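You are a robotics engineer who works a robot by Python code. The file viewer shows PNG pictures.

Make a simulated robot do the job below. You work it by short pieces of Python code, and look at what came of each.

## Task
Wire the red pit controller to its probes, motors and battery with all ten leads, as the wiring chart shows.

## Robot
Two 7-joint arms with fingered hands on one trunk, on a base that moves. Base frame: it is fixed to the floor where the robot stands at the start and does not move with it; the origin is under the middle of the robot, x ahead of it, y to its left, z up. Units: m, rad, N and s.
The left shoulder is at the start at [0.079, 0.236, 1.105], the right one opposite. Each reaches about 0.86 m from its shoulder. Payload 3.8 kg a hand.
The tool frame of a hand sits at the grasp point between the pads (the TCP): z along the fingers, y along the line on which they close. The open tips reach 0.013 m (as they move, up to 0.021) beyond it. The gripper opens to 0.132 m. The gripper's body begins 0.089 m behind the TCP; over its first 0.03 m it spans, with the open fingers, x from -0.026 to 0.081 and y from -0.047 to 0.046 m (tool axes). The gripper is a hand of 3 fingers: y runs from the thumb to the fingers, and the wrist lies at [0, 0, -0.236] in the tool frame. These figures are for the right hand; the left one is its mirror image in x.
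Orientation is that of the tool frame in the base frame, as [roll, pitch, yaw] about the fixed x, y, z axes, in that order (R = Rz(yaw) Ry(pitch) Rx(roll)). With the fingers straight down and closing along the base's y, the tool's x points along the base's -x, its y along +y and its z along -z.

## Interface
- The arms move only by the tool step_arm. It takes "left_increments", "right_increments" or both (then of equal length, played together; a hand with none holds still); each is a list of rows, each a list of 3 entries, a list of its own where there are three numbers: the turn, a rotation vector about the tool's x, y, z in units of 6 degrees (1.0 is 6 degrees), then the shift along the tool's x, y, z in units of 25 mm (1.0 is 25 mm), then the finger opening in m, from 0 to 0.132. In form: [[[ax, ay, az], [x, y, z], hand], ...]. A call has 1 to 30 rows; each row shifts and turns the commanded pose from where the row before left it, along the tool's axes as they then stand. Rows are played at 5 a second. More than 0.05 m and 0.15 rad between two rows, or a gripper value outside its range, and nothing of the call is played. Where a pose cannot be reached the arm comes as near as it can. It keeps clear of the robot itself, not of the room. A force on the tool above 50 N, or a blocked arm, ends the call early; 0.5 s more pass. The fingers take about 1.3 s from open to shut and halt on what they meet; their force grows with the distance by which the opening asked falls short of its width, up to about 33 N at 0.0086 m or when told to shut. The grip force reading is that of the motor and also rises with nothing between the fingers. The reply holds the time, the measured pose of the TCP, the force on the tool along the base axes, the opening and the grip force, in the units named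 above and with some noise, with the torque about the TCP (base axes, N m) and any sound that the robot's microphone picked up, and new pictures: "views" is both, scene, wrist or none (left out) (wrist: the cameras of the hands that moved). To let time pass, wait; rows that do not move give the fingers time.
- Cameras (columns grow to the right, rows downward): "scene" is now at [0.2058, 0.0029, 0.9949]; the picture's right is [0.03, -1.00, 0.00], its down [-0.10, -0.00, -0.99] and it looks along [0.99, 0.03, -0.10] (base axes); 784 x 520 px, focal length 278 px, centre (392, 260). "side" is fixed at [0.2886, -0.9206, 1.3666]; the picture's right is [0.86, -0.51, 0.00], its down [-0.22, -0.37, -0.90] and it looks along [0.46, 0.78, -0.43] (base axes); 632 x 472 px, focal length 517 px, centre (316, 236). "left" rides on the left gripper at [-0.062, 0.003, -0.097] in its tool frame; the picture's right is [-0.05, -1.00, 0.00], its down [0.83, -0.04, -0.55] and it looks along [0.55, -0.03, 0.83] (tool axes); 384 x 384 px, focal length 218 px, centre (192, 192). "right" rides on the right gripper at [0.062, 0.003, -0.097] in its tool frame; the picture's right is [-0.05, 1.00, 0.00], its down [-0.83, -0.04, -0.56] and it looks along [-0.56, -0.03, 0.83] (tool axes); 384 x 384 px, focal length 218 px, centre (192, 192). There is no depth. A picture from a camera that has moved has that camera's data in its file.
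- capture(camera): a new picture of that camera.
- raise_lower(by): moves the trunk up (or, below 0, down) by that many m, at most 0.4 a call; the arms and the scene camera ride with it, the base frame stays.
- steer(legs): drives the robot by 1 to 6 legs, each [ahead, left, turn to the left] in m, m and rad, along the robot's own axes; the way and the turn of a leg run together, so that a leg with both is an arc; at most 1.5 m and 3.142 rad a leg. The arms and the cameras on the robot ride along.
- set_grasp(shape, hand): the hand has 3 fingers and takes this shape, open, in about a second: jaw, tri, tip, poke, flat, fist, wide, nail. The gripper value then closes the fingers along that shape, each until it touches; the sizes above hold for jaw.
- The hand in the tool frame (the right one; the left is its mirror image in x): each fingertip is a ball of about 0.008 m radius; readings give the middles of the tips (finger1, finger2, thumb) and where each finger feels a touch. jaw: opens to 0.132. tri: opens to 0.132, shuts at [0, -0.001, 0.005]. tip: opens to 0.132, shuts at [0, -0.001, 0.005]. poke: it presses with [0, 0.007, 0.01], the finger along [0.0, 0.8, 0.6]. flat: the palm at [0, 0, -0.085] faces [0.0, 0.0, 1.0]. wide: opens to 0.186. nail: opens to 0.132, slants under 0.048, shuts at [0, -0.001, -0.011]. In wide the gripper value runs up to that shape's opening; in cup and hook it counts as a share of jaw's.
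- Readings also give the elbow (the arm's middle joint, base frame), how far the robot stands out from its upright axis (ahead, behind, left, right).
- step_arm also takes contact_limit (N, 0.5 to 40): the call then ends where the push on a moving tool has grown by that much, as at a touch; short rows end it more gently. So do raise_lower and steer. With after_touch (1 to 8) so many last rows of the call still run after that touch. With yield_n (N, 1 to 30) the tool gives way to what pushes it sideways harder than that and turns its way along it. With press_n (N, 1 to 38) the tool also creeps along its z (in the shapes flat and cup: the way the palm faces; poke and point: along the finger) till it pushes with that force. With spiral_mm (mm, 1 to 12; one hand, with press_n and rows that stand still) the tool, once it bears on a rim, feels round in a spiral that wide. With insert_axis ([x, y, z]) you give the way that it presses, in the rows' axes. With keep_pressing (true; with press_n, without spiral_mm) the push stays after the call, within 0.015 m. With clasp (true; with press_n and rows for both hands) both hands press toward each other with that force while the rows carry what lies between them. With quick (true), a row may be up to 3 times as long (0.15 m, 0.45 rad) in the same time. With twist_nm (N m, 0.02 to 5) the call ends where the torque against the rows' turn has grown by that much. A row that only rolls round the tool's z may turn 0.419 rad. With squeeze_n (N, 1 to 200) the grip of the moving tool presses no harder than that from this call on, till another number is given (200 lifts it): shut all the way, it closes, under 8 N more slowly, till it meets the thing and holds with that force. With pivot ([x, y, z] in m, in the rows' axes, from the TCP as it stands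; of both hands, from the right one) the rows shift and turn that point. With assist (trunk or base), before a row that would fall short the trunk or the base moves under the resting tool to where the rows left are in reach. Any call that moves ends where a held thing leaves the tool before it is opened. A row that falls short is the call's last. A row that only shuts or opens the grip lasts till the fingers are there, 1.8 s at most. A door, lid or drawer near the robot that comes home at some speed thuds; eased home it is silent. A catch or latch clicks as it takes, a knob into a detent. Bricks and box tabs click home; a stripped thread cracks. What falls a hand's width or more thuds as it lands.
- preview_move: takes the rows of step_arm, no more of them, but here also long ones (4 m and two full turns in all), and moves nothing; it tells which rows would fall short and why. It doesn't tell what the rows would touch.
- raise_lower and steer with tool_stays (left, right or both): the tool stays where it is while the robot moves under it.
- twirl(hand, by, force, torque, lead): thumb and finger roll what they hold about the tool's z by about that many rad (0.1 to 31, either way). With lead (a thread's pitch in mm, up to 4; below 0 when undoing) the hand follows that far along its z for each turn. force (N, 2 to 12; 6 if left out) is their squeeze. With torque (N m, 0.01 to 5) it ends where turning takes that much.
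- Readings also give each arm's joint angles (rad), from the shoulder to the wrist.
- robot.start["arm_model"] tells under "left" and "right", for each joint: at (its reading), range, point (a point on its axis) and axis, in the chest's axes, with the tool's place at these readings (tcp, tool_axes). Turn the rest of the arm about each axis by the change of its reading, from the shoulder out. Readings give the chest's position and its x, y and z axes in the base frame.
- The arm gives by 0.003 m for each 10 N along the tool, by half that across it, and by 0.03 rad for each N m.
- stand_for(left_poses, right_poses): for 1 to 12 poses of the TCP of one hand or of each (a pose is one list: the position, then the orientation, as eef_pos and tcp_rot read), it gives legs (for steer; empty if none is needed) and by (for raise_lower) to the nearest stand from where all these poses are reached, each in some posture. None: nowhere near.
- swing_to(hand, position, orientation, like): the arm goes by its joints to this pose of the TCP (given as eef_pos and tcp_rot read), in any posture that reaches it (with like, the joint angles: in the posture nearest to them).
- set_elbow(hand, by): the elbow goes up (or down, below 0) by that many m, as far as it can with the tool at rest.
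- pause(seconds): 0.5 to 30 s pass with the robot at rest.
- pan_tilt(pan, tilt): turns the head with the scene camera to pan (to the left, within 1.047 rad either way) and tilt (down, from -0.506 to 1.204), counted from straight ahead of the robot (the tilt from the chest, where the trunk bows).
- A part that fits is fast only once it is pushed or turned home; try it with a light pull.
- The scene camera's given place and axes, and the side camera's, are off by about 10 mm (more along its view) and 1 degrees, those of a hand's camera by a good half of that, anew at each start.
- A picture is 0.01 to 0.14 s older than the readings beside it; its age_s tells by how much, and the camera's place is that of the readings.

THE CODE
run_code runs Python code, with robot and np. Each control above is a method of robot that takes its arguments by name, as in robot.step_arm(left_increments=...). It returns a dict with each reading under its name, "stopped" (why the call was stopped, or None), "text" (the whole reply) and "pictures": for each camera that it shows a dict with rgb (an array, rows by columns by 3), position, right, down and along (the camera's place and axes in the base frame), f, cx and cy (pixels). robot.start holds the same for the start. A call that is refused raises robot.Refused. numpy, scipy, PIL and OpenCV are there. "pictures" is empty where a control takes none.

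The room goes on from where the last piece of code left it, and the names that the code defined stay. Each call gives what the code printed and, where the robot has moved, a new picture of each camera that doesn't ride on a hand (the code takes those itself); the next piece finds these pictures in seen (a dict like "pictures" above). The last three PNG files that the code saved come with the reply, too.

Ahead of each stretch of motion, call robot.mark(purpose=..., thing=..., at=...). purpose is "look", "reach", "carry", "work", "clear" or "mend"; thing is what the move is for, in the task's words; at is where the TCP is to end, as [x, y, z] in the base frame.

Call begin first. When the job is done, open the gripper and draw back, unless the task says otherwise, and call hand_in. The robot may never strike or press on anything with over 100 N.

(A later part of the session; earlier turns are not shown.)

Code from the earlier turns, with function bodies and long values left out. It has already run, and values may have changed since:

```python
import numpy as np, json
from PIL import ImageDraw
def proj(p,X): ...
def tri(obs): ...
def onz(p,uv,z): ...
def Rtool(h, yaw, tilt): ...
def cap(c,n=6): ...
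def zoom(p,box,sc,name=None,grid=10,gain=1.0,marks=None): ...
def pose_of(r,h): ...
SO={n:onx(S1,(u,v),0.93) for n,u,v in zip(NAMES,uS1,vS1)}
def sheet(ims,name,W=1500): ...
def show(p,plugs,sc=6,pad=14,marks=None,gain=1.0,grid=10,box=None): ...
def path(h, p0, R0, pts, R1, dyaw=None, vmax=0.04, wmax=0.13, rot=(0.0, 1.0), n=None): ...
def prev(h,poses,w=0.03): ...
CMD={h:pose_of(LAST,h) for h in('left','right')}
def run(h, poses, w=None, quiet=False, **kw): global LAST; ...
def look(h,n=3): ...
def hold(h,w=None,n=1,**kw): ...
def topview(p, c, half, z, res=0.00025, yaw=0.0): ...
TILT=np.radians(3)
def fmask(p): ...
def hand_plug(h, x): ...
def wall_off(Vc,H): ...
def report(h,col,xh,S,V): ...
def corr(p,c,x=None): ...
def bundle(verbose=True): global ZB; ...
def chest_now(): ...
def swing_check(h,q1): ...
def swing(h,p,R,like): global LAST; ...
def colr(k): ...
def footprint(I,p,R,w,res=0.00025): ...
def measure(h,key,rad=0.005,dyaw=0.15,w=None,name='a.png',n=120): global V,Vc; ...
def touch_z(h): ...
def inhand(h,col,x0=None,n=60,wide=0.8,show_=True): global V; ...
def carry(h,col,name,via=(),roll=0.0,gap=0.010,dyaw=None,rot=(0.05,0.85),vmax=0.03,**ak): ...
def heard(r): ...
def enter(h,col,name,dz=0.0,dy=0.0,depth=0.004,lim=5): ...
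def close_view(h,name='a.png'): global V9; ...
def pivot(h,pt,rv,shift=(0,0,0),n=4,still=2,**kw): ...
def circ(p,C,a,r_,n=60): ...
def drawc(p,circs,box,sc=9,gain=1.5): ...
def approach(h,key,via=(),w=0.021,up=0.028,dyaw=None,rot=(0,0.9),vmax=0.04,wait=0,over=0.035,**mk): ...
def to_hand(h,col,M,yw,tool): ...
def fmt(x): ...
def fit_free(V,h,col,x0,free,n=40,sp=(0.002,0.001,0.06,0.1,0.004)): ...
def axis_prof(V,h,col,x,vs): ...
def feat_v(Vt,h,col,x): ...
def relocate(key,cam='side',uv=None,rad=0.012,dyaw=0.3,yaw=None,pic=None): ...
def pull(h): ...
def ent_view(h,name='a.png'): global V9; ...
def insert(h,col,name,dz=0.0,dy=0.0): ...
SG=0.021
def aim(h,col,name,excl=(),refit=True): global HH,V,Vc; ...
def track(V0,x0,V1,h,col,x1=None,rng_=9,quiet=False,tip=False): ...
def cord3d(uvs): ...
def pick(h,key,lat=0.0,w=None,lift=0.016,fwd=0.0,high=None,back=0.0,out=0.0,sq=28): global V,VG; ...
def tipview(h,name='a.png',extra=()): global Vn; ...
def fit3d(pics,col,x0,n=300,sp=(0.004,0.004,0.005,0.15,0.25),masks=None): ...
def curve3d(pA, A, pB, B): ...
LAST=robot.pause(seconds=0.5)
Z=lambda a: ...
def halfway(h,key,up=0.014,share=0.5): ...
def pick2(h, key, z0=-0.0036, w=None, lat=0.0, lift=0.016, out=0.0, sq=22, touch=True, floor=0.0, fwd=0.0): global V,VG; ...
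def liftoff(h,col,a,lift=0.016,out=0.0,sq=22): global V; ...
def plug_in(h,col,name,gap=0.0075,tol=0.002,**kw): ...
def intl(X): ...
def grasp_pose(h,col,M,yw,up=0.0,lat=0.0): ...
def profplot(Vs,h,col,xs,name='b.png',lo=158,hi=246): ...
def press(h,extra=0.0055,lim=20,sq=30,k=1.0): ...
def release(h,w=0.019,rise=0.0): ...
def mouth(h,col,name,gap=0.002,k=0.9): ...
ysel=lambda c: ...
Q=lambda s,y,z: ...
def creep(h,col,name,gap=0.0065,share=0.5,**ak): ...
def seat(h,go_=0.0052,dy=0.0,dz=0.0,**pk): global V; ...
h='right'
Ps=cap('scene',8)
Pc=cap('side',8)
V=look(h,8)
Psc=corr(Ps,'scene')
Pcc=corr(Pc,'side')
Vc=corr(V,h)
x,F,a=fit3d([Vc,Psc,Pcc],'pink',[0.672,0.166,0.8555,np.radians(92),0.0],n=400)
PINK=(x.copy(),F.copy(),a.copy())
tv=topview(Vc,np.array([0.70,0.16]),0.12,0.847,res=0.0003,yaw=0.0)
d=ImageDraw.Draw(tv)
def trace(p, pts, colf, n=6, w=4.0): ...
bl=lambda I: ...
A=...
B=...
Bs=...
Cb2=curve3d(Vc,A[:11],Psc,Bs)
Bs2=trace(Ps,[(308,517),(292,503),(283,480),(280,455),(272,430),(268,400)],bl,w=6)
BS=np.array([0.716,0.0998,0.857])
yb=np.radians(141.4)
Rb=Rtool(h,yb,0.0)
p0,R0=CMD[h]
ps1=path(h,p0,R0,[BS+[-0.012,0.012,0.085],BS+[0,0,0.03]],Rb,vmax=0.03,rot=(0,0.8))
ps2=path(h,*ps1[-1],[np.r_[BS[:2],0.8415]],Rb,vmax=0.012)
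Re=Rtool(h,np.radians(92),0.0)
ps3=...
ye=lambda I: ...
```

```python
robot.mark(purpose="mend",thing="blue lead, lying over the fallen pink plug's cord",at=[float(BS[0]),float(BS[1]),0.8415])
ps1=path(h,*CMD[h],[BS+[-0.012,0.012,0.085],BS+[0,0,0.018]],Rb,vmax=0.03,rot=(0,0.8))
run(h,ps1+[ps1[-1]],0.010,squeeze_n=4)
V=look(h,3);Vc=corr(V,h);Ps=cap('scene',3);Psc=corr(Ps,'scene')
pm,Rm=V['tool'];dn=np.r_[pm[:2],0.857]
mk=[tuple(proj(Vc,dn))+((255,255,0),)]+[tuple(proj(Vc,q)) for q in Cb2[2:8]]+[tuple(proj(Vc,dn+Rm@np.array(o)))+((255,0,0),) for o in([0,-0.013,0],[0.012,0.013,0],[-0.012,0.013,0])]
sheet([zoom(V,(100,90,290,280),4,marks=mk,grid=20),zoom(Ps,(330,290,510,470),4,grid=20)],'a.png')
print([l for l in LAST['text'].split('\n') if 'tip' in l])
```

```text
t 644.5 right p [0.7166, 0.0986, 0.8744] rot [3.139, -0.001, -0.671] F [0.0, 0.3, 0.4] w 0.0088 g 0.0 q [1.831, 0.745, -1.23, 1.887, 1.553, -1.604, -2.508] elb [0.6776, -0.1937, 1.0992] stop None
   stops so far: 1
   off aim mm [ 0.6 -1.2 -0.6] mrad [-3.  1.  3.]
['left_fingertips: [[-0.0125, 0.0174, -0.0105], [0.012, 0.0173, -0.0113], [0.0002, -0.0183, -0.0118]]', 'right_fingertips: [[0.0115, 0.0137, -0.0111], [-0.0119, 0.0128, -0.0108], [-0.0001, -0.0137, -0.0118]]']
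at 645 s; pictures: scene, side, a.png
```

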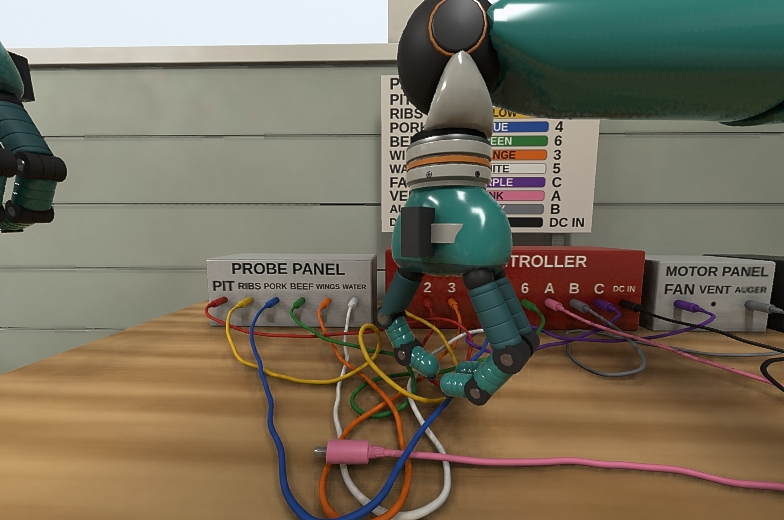

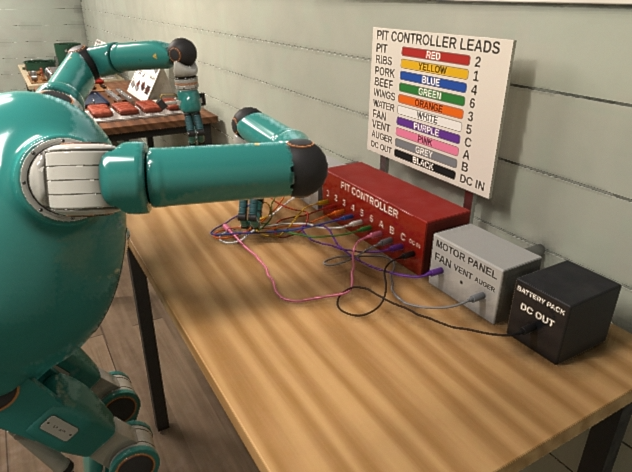

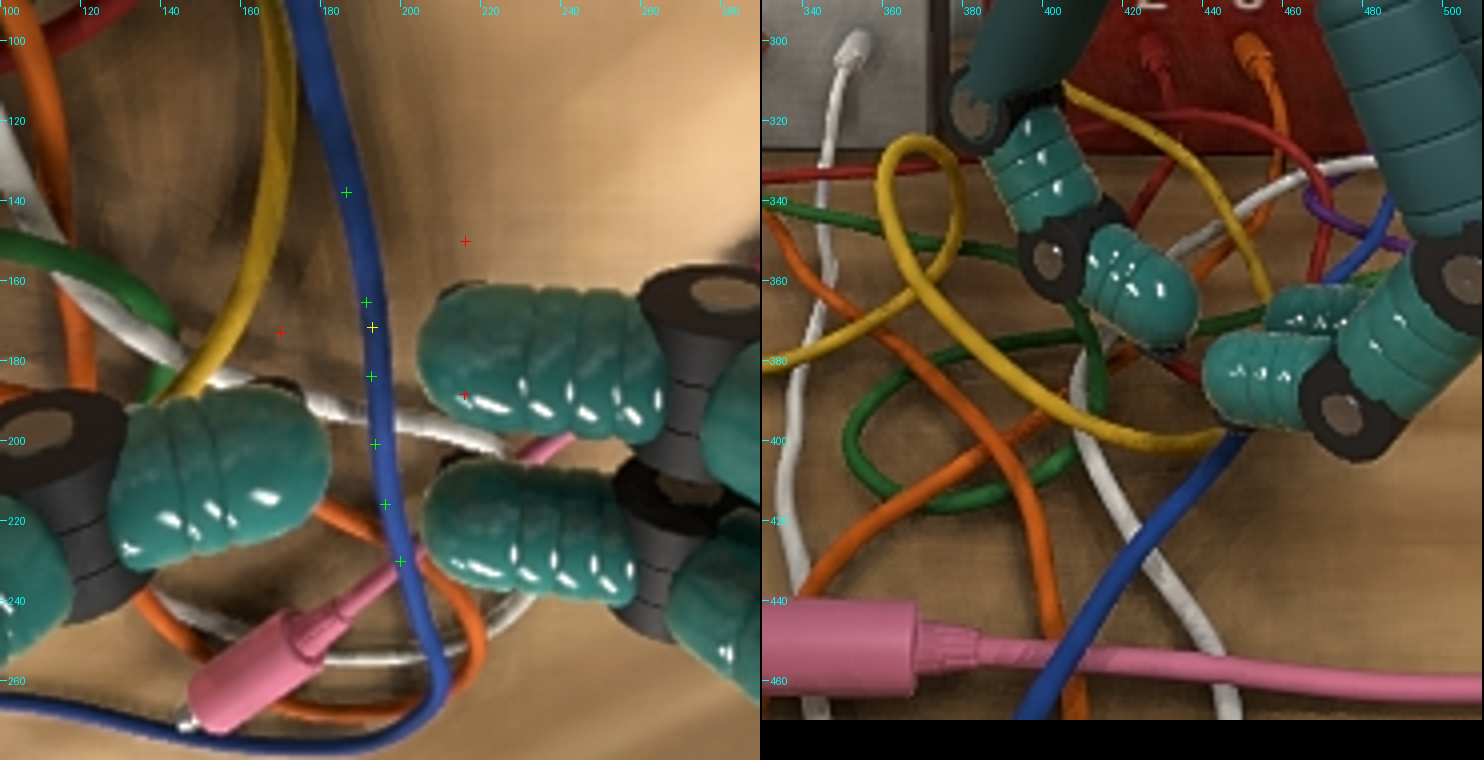

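```python
p0,R0=CMD[h];pm,_=pose_of(LAST,h)
run(h,path(h,p0,R0,[p0+[0,0,0.8415-pm[2]]],R0,vmax=0.007),0.010,contact_limit=3)
if not LAST['stopped']:
    hold(h,0.0,3,squeeze_n=4)
V=look(h,3);Ps=cap('scene',3)
sheet([zoom(V,(100,90,290,280),4,grid=20),zoom(Ps,(330,310,510,490),4,grid=20)],'a.png')
print([l for l in LAST['text'].split('\n') if 'tip' in l])
```

```text
t 646.5 right p [0.7161, 0.1, 0.8412] rot [3.141, -0.001, -0.671] F [0.0, -0.4, 1.5] w 0.0087 g 0.0 q [1.78, 0.726, -1.265, 1.88, 1.489, -1.564, -2.51] elb [0.6746, -0.1962, 1.0821] stop None
   stops so far: 1
   off aim mm [ 0.1  0.2 -0.9] mrad [-1. -0.  3.]
t 647.9 right p [0.716, 0.1002, 0.8411] rot [3.139, -0.001, -0.671] F [0.09, -0.23, 0.9] w 0.0 g 4.3 q [1.78, 0.726, -1.265, 1.88, 1.489, -1.564, -2.51] elb [0.6746, -0.1962, 1.0821] stop None
   stops so far: 1
   off aim mm [ 0.   0.4 -1. ] mrad [-3.  1.  3.]
['left_fingertips: [[-0.0125, 0.0174, -0.0105], [0.012, 0.0173, -0.0113], [0.0002, -0.0183, -0.0118]]', 'right_fingertips: [[0.0125, 0.0046, -0.01], [-0.012, 0.0046, -0.0098], [-0.0006, -0.0089, -0.011]]']
at 648 s; pictures: scene, side, a.png
```

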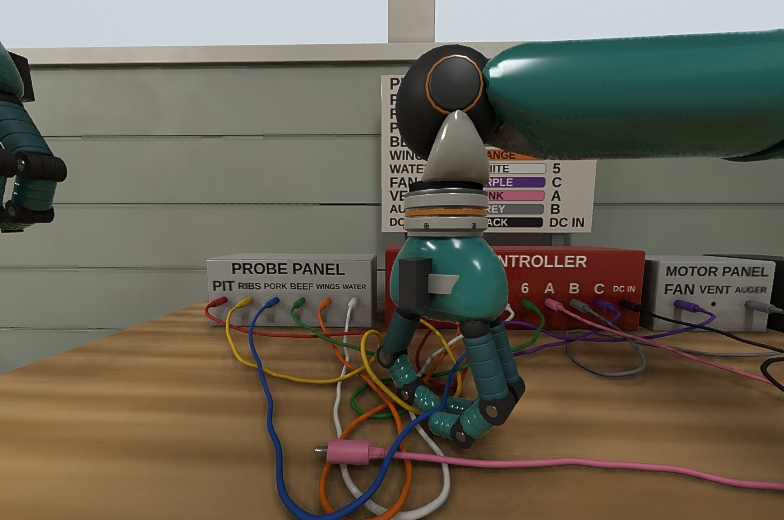

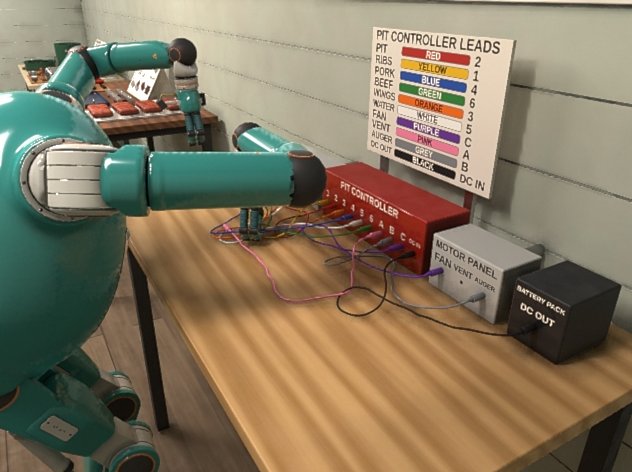

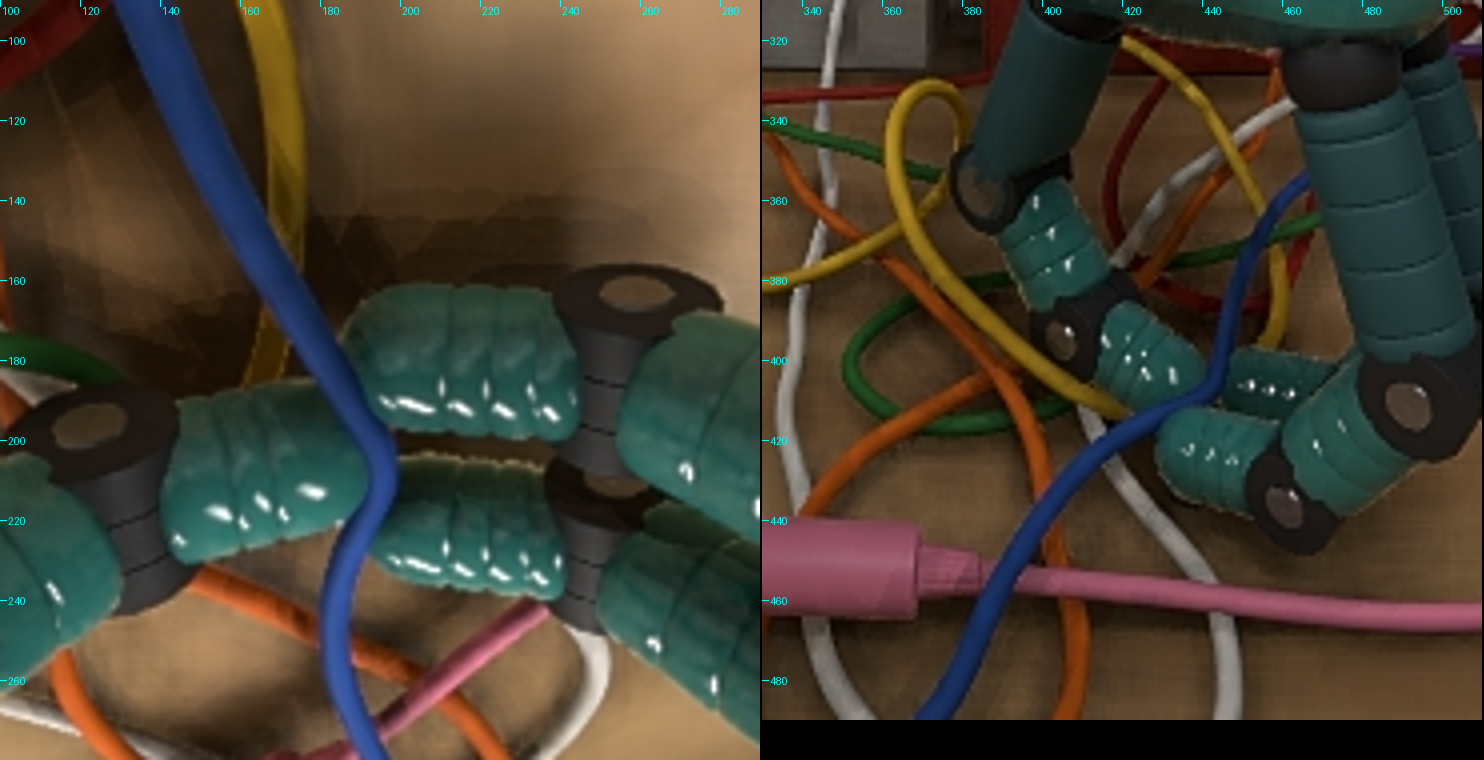

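```python
robot.mark(purpose="mend",thing="blue lead, lifted off the pink plug's cord",at=[0.66,0.272,0.85])
p0,R0=CMD[h]
ps=path(h,p0,R0,[[0.718,0.10,0.89],[0.69,0.135,0.905]],Rtool(h,np.radians(135),0),vmax=0.008,rot=(0.4,1))
run(h,ps,0.0,contact_limit=3)
V=look(h,3);Ps=cap('scene',3)
sheet([zoom(V,(0,0,384,384),2,grid=40),zoom(Ps,(240,260,540,520),2.4,grid=20)],'a.png')
print([l for l in LAST['text'].split('\n') if 'tip' in l], LAST.get('right_touch'))
```

```text
t 651.0 right p [0.712, 0.1074, 0.8903] rot [3.136, -0.001, -0.71] F [2.1, -1.3, -1.4] w 0.0 g 4.5 q [1.874, 0.733, -1.222, 1.887, 1.588, -1.618, -2.447] elb [0.6775, -0.187, 1.1115] stop stopped in row 9 (right hand): the force on the tool changed by as much as was asked; the commanded pose now lies on the row's line, as far along as the tool got
   stops so far: 1
   stopped in row 9 (right hand): the force on the tool changed by as much as was asked; the commanded pose now lies on the row's line, as far along as the tool got
   off aim mm [ 22.  -27.6 -14.7] mrad [-5.  3. 75.]
['left_fingertips: [[-0.0125, 0.0174, -0.0105], [0.012, 0.0173, -0.0113], [0.0002, -0.0183, -0.0118]]', 'right_fingertips: [[0.0125, 0.0046, -0.01], [-0.012, 0.0046, -0.0098], [-0.0003, -0.0072, -0.0119]]'] None
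at 651 s; pictures: scene, side, a.png
```

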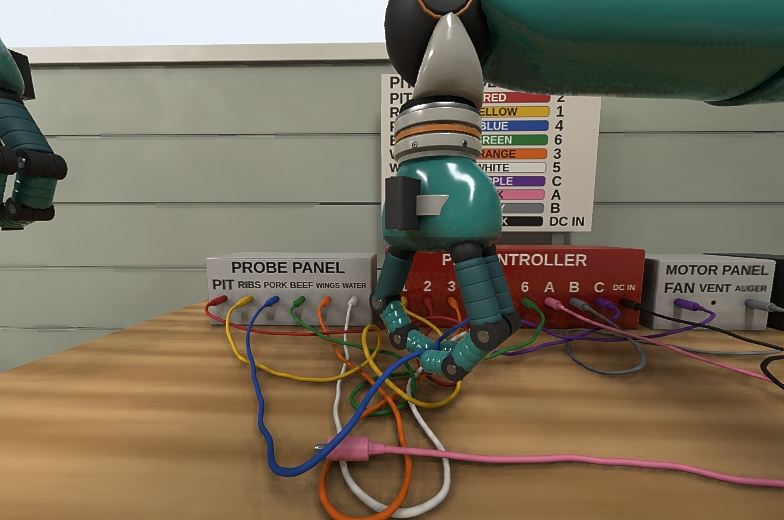

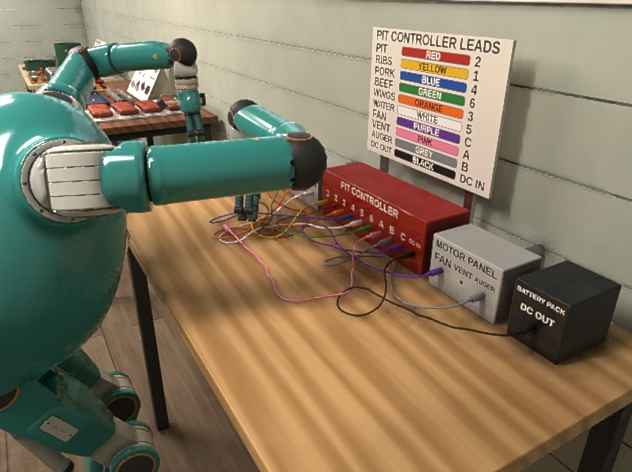

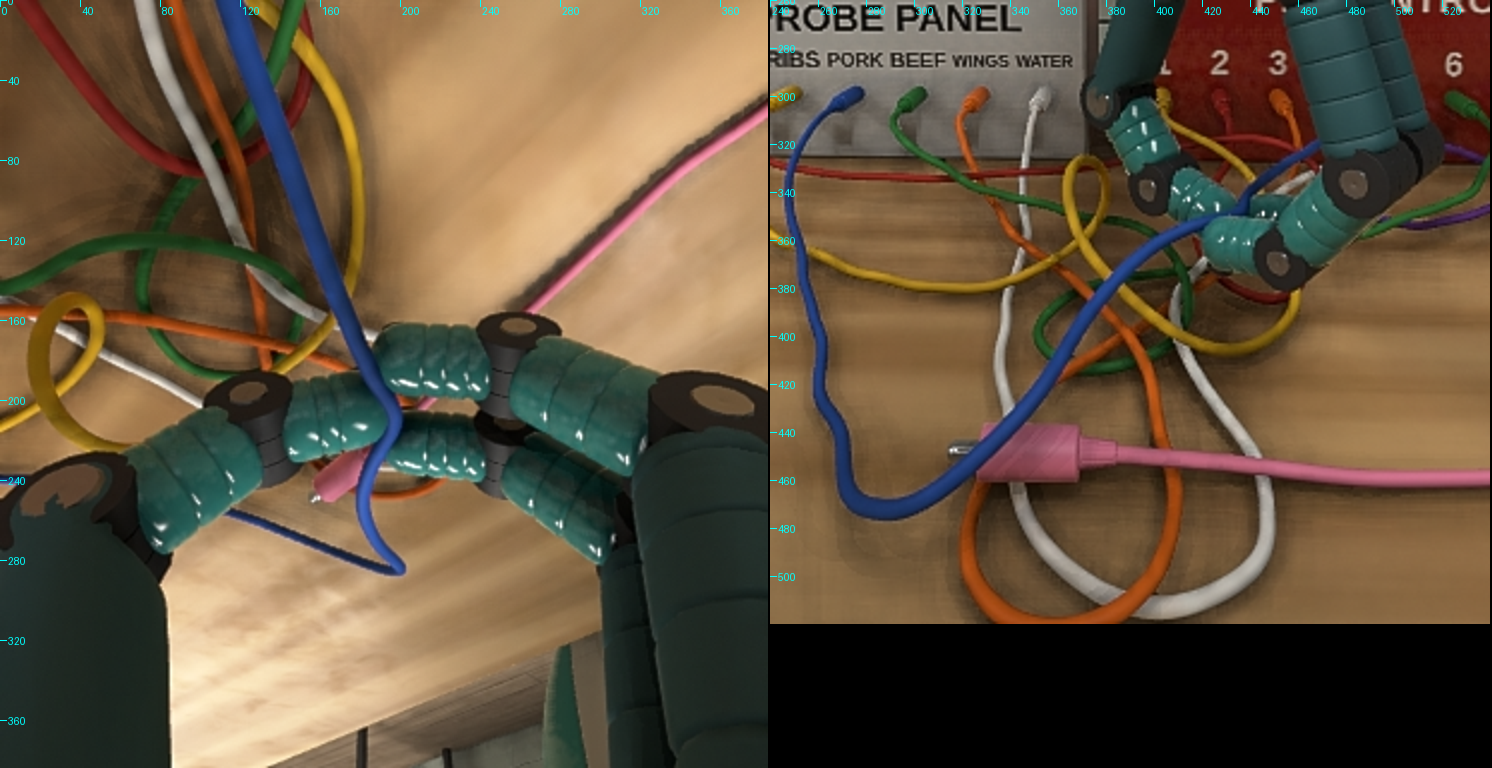

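```python
c4=np.array([0.897,0.015]);arc=lambda deg,r,z:[c4[0]+r*np.cos(np.radians(deg)),c4[1]+r*np.sin(np.radians(deg)),z]
robot.mark(purpose="mend",thing="blue lead, laid to the left of the pink plug",at=[float(v) for v in arc(133,0.196,0.885)])
ps=path(h,*CMD[h],[arc(146,0.197,0.902),arc(136,0.197,0.902),arc(133,0.196,0.885)],Rtool(h,np.radians(118),0),vmax=0.014,rot=(0,0.9))
run(h,ps,0.0)
V=look(h,3);Ps=cap('scene',3)
sheet([zoom(V,(0,0,384,384),2,grid=40),zoom(Ps,(180,260,500,520),2.25,grid=20)],'a.png')
```

```text
t 652.9 right p [0.7627, 0.1569, 0.8847] rot [-3.138, 0.001, -1.076] F [-0.6, -0.8, -0.1] w 0.0 g 4.1 q [1.916, 0.557, -1.241, 1.567, 1.557, -1.613, -2.22] elb [0.6855, -0.1307, 1.1091] stop None
   stops so far: 1
   off aim mm [-0.6 -1.4 -0.3] mrad [ 3. -3.  6.]
at 653 s; pictures: scene, side, a.png
```

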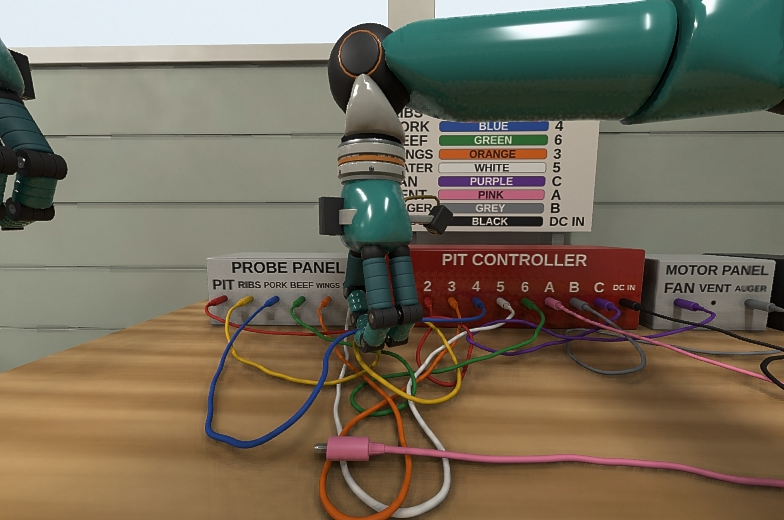

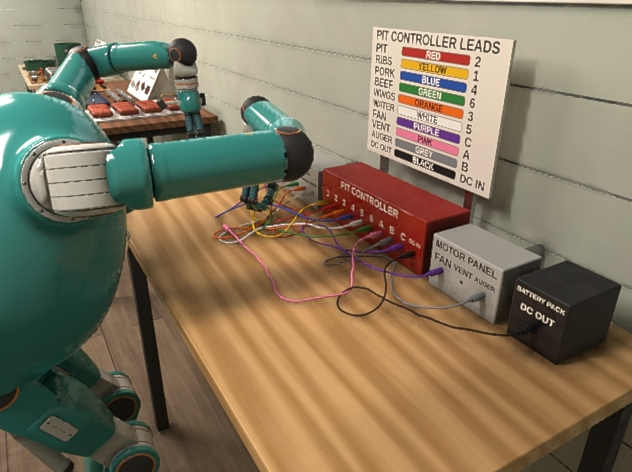

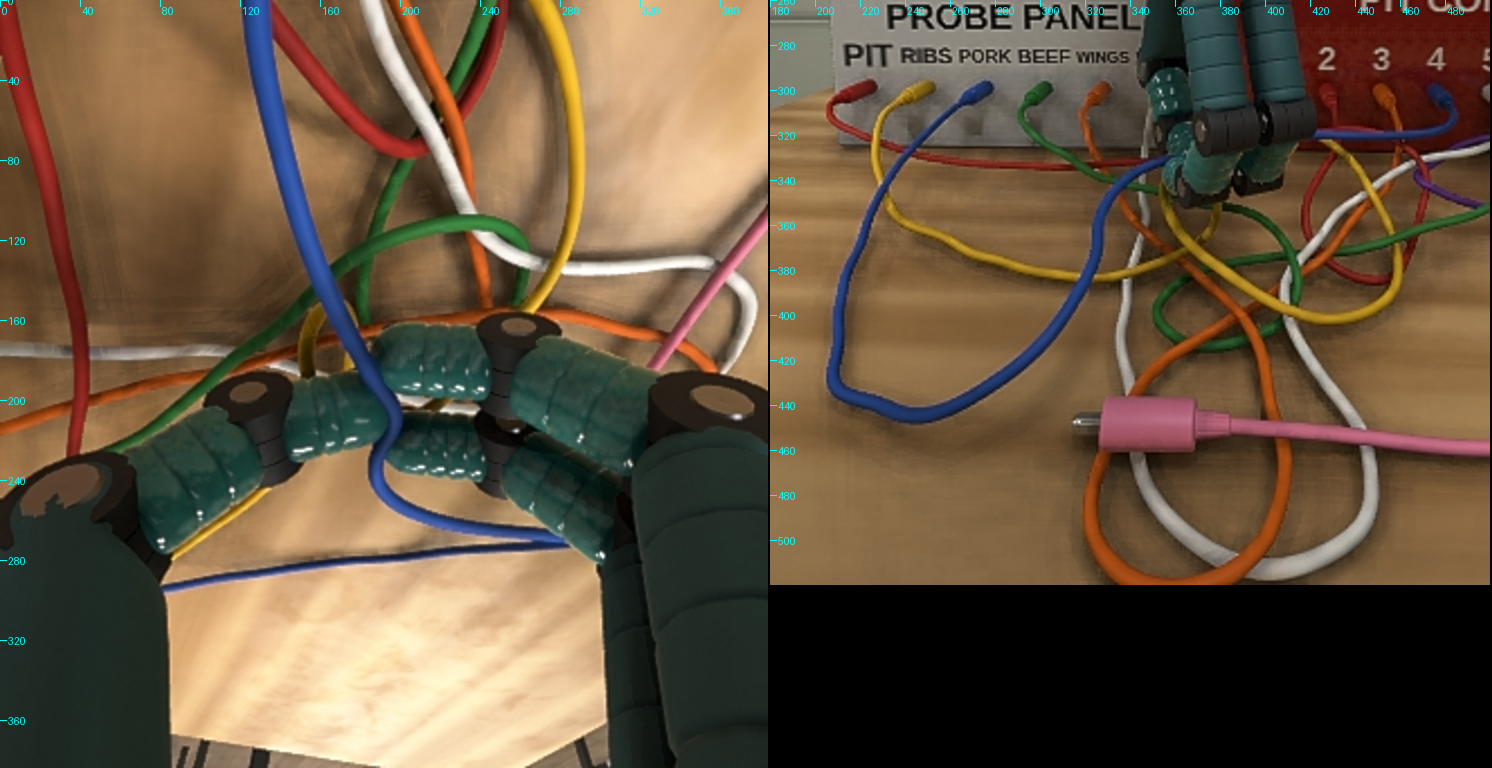

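```python
Ps=cap('scene',4);Psc=corr(Ps,'scene');Pc=cap('side',4);Pcc=corr(Pc,'side')
x0=PINK[0].copy();x0[0]+=0.004
x,F,a=fit3d([Psc,Pcc],'pink',x0,n=200,sp=(0.004,0.002,0.002,0.1,0.1));PINK=(x.copy(),F.copy(),a.copy())
robot.mark(purpose="mend",thing="blue lead, let go",at=[float(v) for v in CMD[h][0]])
hold(h,0.021,3,quiet=True)
g=F-a*SG;Rg=Rtool(h,x[3],TILT)
robot.mark(purpose="mend",thing="pink lead's plug, fallen on the cords",at=[float(v) for v in g-[0,0,0.008]])
p0,R0=CMD[h]
ps=path(h,p0,R0,[p0+[-0.005,0,0.025],g+[0.012,0,0.05],g+[0,0,0.016]],Rg,vmax=0.022,rot=(0.15,0.85))
run(h,ps+[ps[-1]],0.021)
V=look(h,4);Vc=corr(V,h);Ps=cap('scene',4);Psc=corr(Ps,'scene')
sheet([show(Vc,[('pink',F,a)],-560,45),zoom(Ps,(180,260,500,520),2.25,grid=20)],'a.png')
```

```text
[0.6739 0.1649 0.8537] [87.2 -3.1] 1482
t 656.6 right p [0.6703, 0.1554, 0.8691] rot [3.138, 0.057, -1.619] F [1.1, -0.9, -0.4] w 0.02 g 0.0 q [1.857, 0.621, -1.246, 1.944, 1.529, -1.55, -1.379] elb [0.6835, -0.1561, 1.0946] stop None
   stops so far: 1
   off aim mm [-3.2 -1.4 -1. ] mrad [5. 3. 2.]
at 657 s; pictures: scene, side, a.png
```

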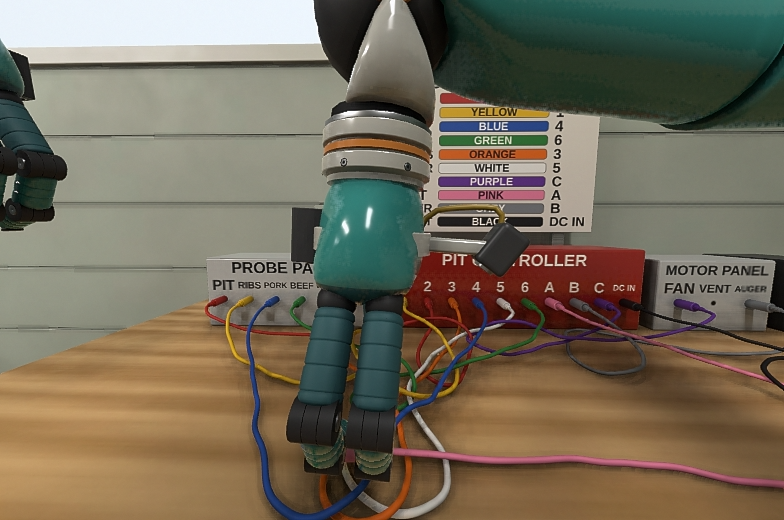

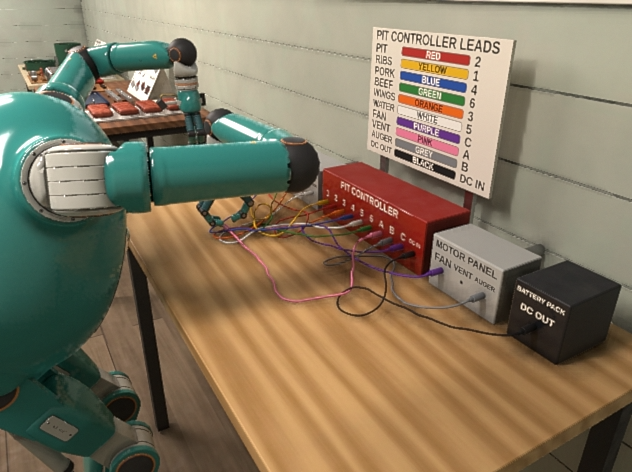

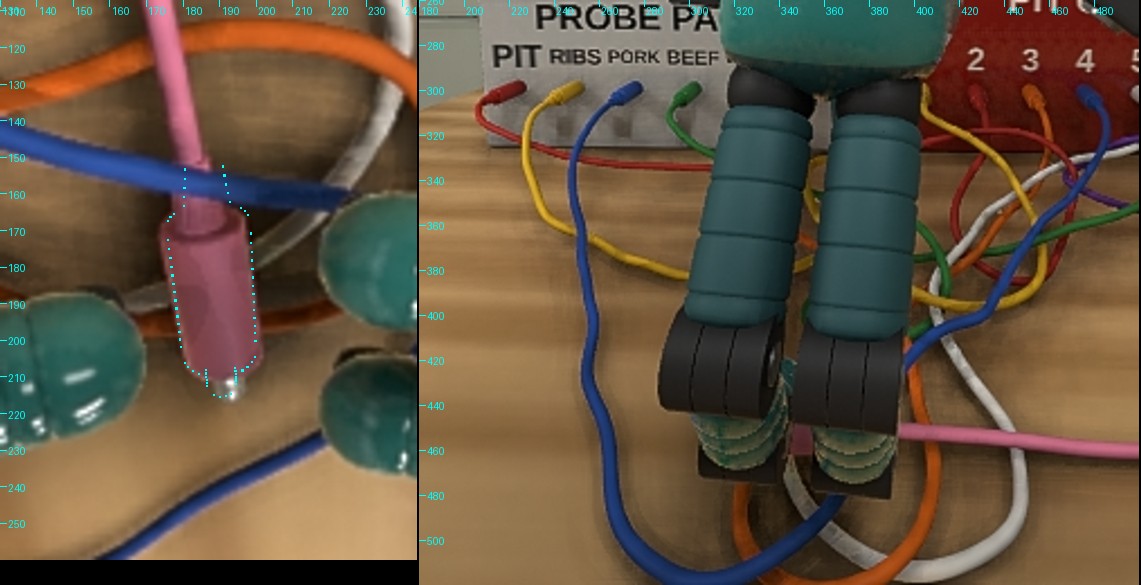

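```python
Pc=cap('side',6);Pcc=corr(Pc,'side');V=look(h,6);Vc=corr(V,h);Ps=cap('scene',6);Psc=corr(Ps,'scene')
zoom(V,(0,0,384,384),2.4,'a.png',grid=20)
sheet([zoom(Pc,(195,175,330,265),6.5,grid=10),zoom(Ps,(380,290,520,470),3.3,grid=10)],'b.png')
tv=topview(Vc,np.array([0.72,0.16]),0.10,0.85,res=0.00025,yaw=0.0);d=ImageDraw.Draw(tv)
for X_ in np.arange(0.64,0.81,0.02):
    for Y_ in np.arange(0.08,0.25,0.02):
        u,v=tv.info['map']([X_,Y_]);d.ellipse([u-1,v-1,u+1,v+1],fill=(0,255,255))
    u,v=tv.info['map']([X_,0.255]);d.text((u,v),'%.2f'%X_,fill=(0,255,255))
for Y_ in np.arange(0.08,0.25,0.02):
    u,v=tv.info['map']([0.63,Y_]);d.text((u,v),'%.2f'%Y_,fill=(0,255,255))
tv.save('c.png')
```

```text
at 657 s; pictures: a.png, b.png, c.png
```

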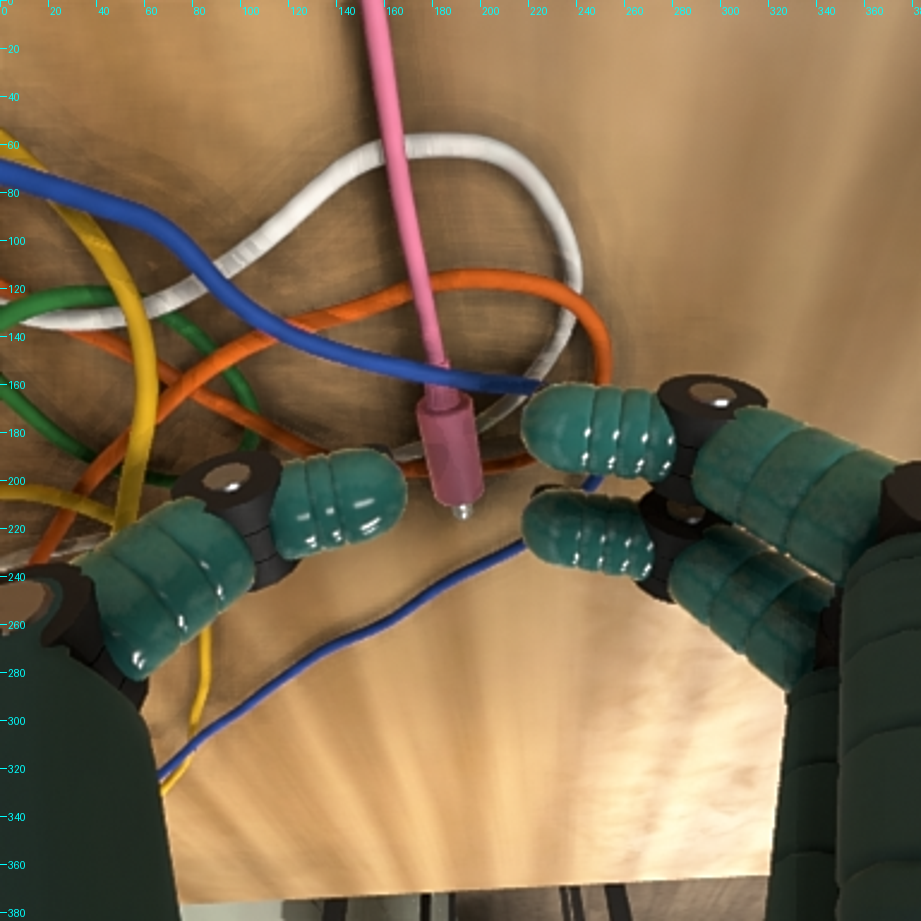

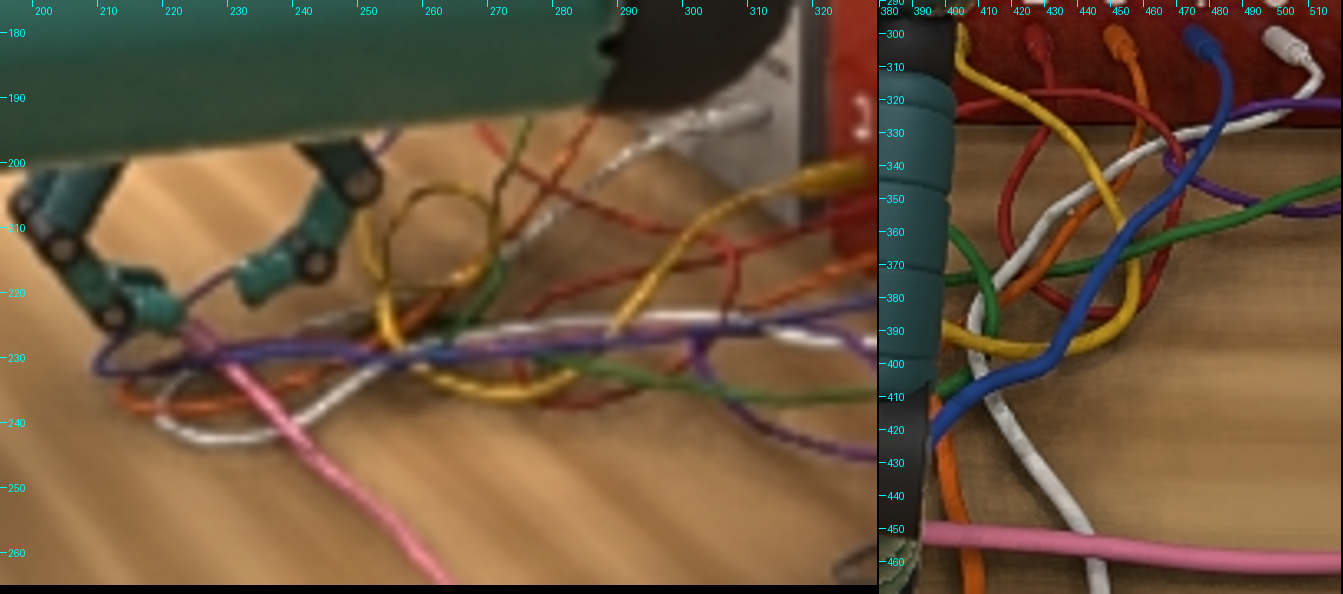

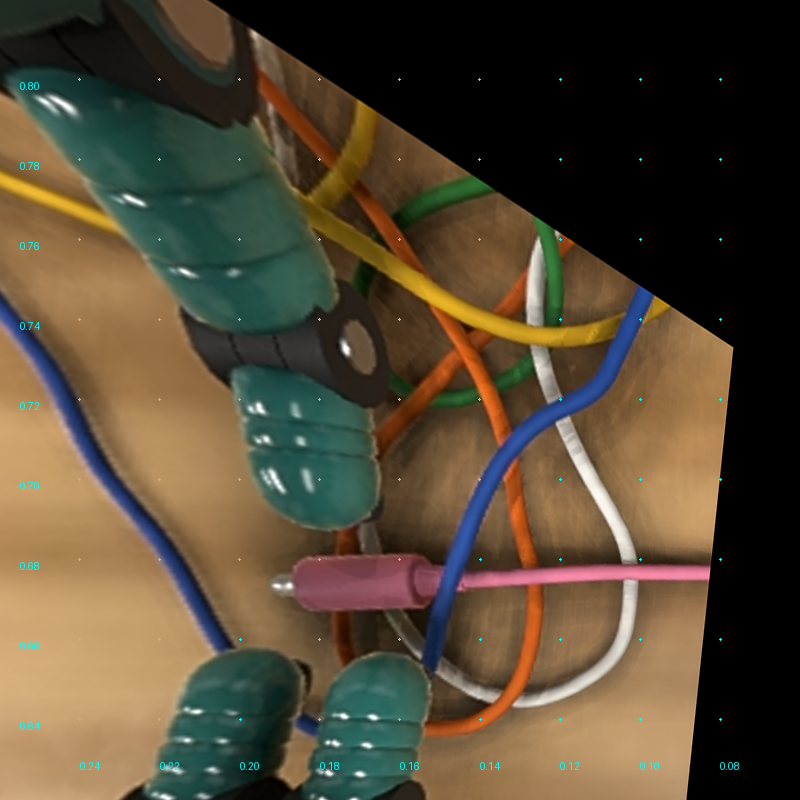

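```python
A=trace(V,[(5,72),(20,77),(40,83),(58,89),(72,97),(82,108),(93,121),(107,133),(125,143),(145,149),(165,153.5),(182,156.5),(200,159),(216,161)],bl,w=8)
B=trace(Pc,[(300,226),(285,227.5),(272,229),(260,230),(250,229.3),(242,228.6),(234,229.2),(227,230.2),(220,231.3),(213,232.3)],bl,w=2.0)
print('right x side');Cb=curve3d(Vc,A,Pcc,B)
Bs=trace(Ps,[(470,346),(455,362),(446,376),(438,389),(432,399),(423,403),(413,406),(404,413),(397,422)],bl,w=5)
print('right x scene');Cb2=curve3d(Vc,A[:9],Psc,Bs)
print('orange',[onz(Vc,u,0.844).round(4) for u in [(90,152),(115,140),(140,131),(160,124)]])
print('white',[onz(Vc,u,0.844).round(4) for u in [(70,122),(95,108),(120,88),(140,70)]])
print('plug',fit3d([Vc],'pink',PINK[0],n=100,sp=(0.002,0.002,0.0005,0.06,0.05),masks=[fmask(Vc)])[0])
```

```text
right x side
[ 4.625  73.1249] [0.7366 0.0983 0.8623] 0.09
[19.7429 77.8182] [0.7321 0.1005 0.8621] 0.03
[39.5706 84.3599] [0.7259 0.1035 0.8618] 0.07
[57.4303 90.3023] [0.7201 0.1064 0.8616] 0.02
[71.0337 98.2206] [0.7164 0.11   0.8608] 0.05
[ 81.5004 108.4372] [0.7146 0.1148 0.8591] 0.07
[ 93.1241 120.8759] [0.7126 0.1211 0.8571] 0.06
[107.3944 132.4263] [0.7082 0.1273 0.8566] 0.05
[125.4195 142.0036] [0.7008 0.1325 0.8576] 0.03
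[145.1625 148.381 ] [0.6923 0.1371 0.8571] 0.04
[165.0682 153.1635] [0.683  0.1408 0.8568] 0.04
[181.9387 156.8903] [0.675  0.1445 0.8556] 0.05
[199.9139 159.6503] [0.6659 0.1478 0.8543] 0.05
[216.0555 160.5561] [0.6574 0.1496 0.8538] 0.09
right x scene
[ 4.625  73.1249] [0.7429 0.0989 0.8541] 0.04
[19.7429 77.8182] [0.7365 0.101  0.8558] 0.04
[39.5706 84.3599] [0.7302 0.1043 0.8551] 0.04
[57.4303 90.3023] [0.7224 0.107  0.8576] 0.05
[71.0337 98.2206] [0.7169 0.1101 0.8598] 0.08
[ 81.5004 108.4372] [0.7145 0.1147 0.8593] 0.13
[ 93.1241 120.8759] [0.7118 0.1206 0.8588] 0.09
[107.3944 132.4263] [0.7079 0.127  0.8573] 0.05
[125.4195 142.0036] [0.7021 0.134  0.8538] 0.09
orange [array([0.7271, 0.1417, 0.844 ]), array([0.7109, 0.1363, 0.844 ]), array([0.6962, 0.1328, 0.844 ]), array([0.6849, 0.1302, 0.844 ])]
white [array([0.7308, 0.1242, 0.844 ]), array([0.7155, 0.1188, 0.844 ]), array([0.7004, 0.1112, 0.844 ]), array([0.6892, 0.1048, 0.844 ])]
[0.6736 0.1612 0.8596] [91.1 -5.3] 646
plug [ 0.6736  0.1612  0.8596  1.5897 -0.0922]
at 657 s; pictures: none, as the robot has not moved
```

```python
BS=np.array([0.7035,0.1305,0.8572]);Rb=Rtool(h,np.radians(143),0.0);p0,R0=CMD[h]
robot.mark(purpose="mend",thing="blue lead, lying over the fallen pink plug's cord",at=[float(BS[0]),float(BS[1]),0.8455])
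ps=path(h,p0,R0,[(p0+BS)/2+[0,0,0.014],np.r_[BS[:2],0.869]],Rb,vmax=0.012,rot=(0,0.9))
run(h,ps+[ps[-1]],0.010,squeeze_n=4)
V=look(h,3);Vc=corr(V,h);Ps=cap('scene',3);Psc=corr(Ps,'scene')
pm,Rm=V['tool'];dn=np.r_[pm[:2],0.857]
mk=[tuple(proj(Vc,dn))+((255,255,0),)]+[tuple(proj(Vc,q)) for q in Cb[4:12]]+[tuple(proj(Vc,dn+Rm@np.array(o)))+((255,0,0),) for o in([0,-0.013,0],[0.012,0.013,0],[-0.012,0.013,0])]
sheet([zoom(V,(100,90,290,280),4,marks=mk,grid=20),zoom(Ps,(310,310,490,490),4,grid=20)],'a.png')
```

```text
t 659.1 right p [0.7032, 0.1304, 0.8677] rot [-3.139, 0.006, -0.644] F [-0.5, -0.8, -0.5] w 0.0092 g 0.0 q [1.873, 0.672, -1.267, 1.871, 1.555, -1.571, -2.47] elb [0.6813, -0.1708, 1.0981] stop None
   stops so far: 1
   off aim mm [-0.3 -0.1 -1.3] mrad [6. 3. 2.]
at 659 s; pictures: scene, side, a.png
```

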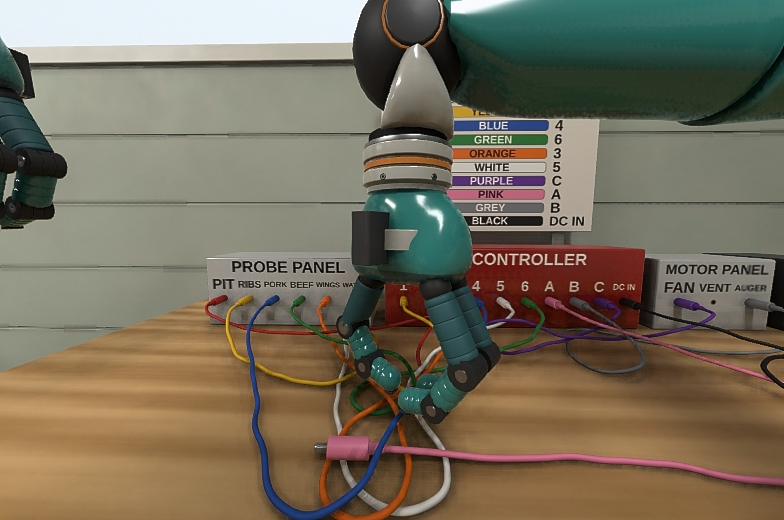

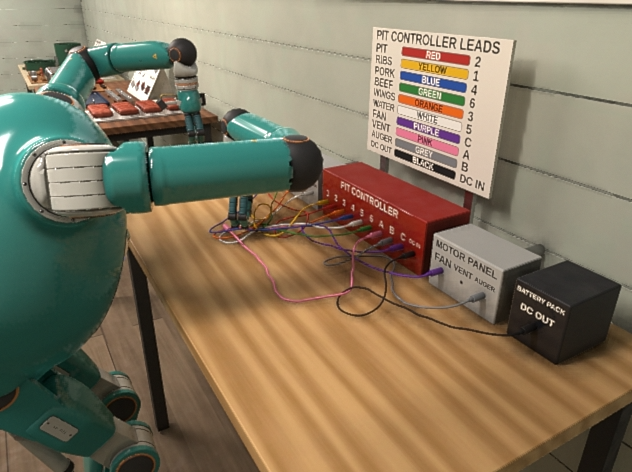

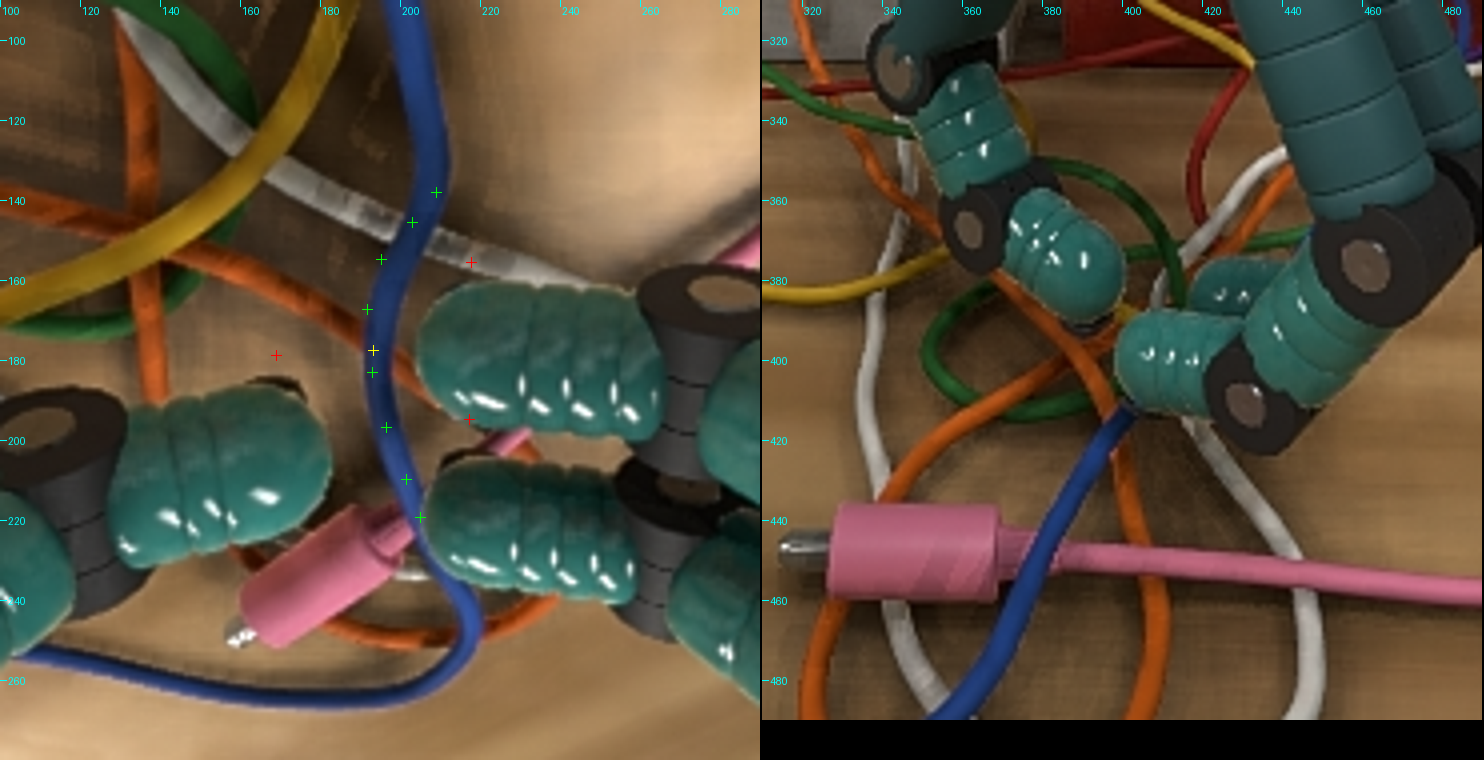

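```python
p0,R0=CMD[h];pm,_=pose_of(LAST,h)
run(h,path(h,p0,R0,[p0+[0,0,0.8455-pm[2]]+R0[:,1]*0.001],R0,vmax=0.007),0.010,contact_limit=3)
if not LAST['stopped']:
    hold(h,0.0,3,squeeze_n=4,quiet=True)
    V0=look(h,2)
    p0,R0=CMD[h];run(h,path(h,p0,R0,[p0+[0.001,0,0.018],p0+[0.006,0.005,0.036]],R0,vmax=0.01),0.0)
V=look(h,3);Ps=cap('scene',3)
sheet([zoom(V0,(100,90,290,280),2.5,grid=20),zoom(V,(100,90,290,280),2.5,grid=20),zoom(Ps,(250,300,490,520),2.2,grid=20)],'a.png')
```

```text
t 660.8 right p [0.7023, 0.13, 0.846] rot [-3.139, 0.006, -0.646] F [0.3, 0.8, -0.2] w 0.0092 g 0.1 q [1.838, 0.66, -1.293, 1.873, 1.511, -1.546, -2.466] elb [0.6823, -0.1704, 1.0932] stop None
   stops so far: 1
   off aim mm [-0.6  0.3 -0.8] mrad [ 6.  3. -0.]
t 663.6 right p [0.7079, 0.1325, 0.8837] rot [-3.139, 0.006, -0.646] F [-0.3, -0.3, 0.5] w 0.0001 g 4.3 q [1.894, 0.665, -1.243, 1.845, 1.58, -1.597, -2.484] elb [0.6836, -0.1684, 1.1063] stop None
   stops so far: 1
   off aim mm [-1.  -2.2  0.9] mrad [ 6.  3. -0.]
at 664 s; pictures: scene, side, a.png
```

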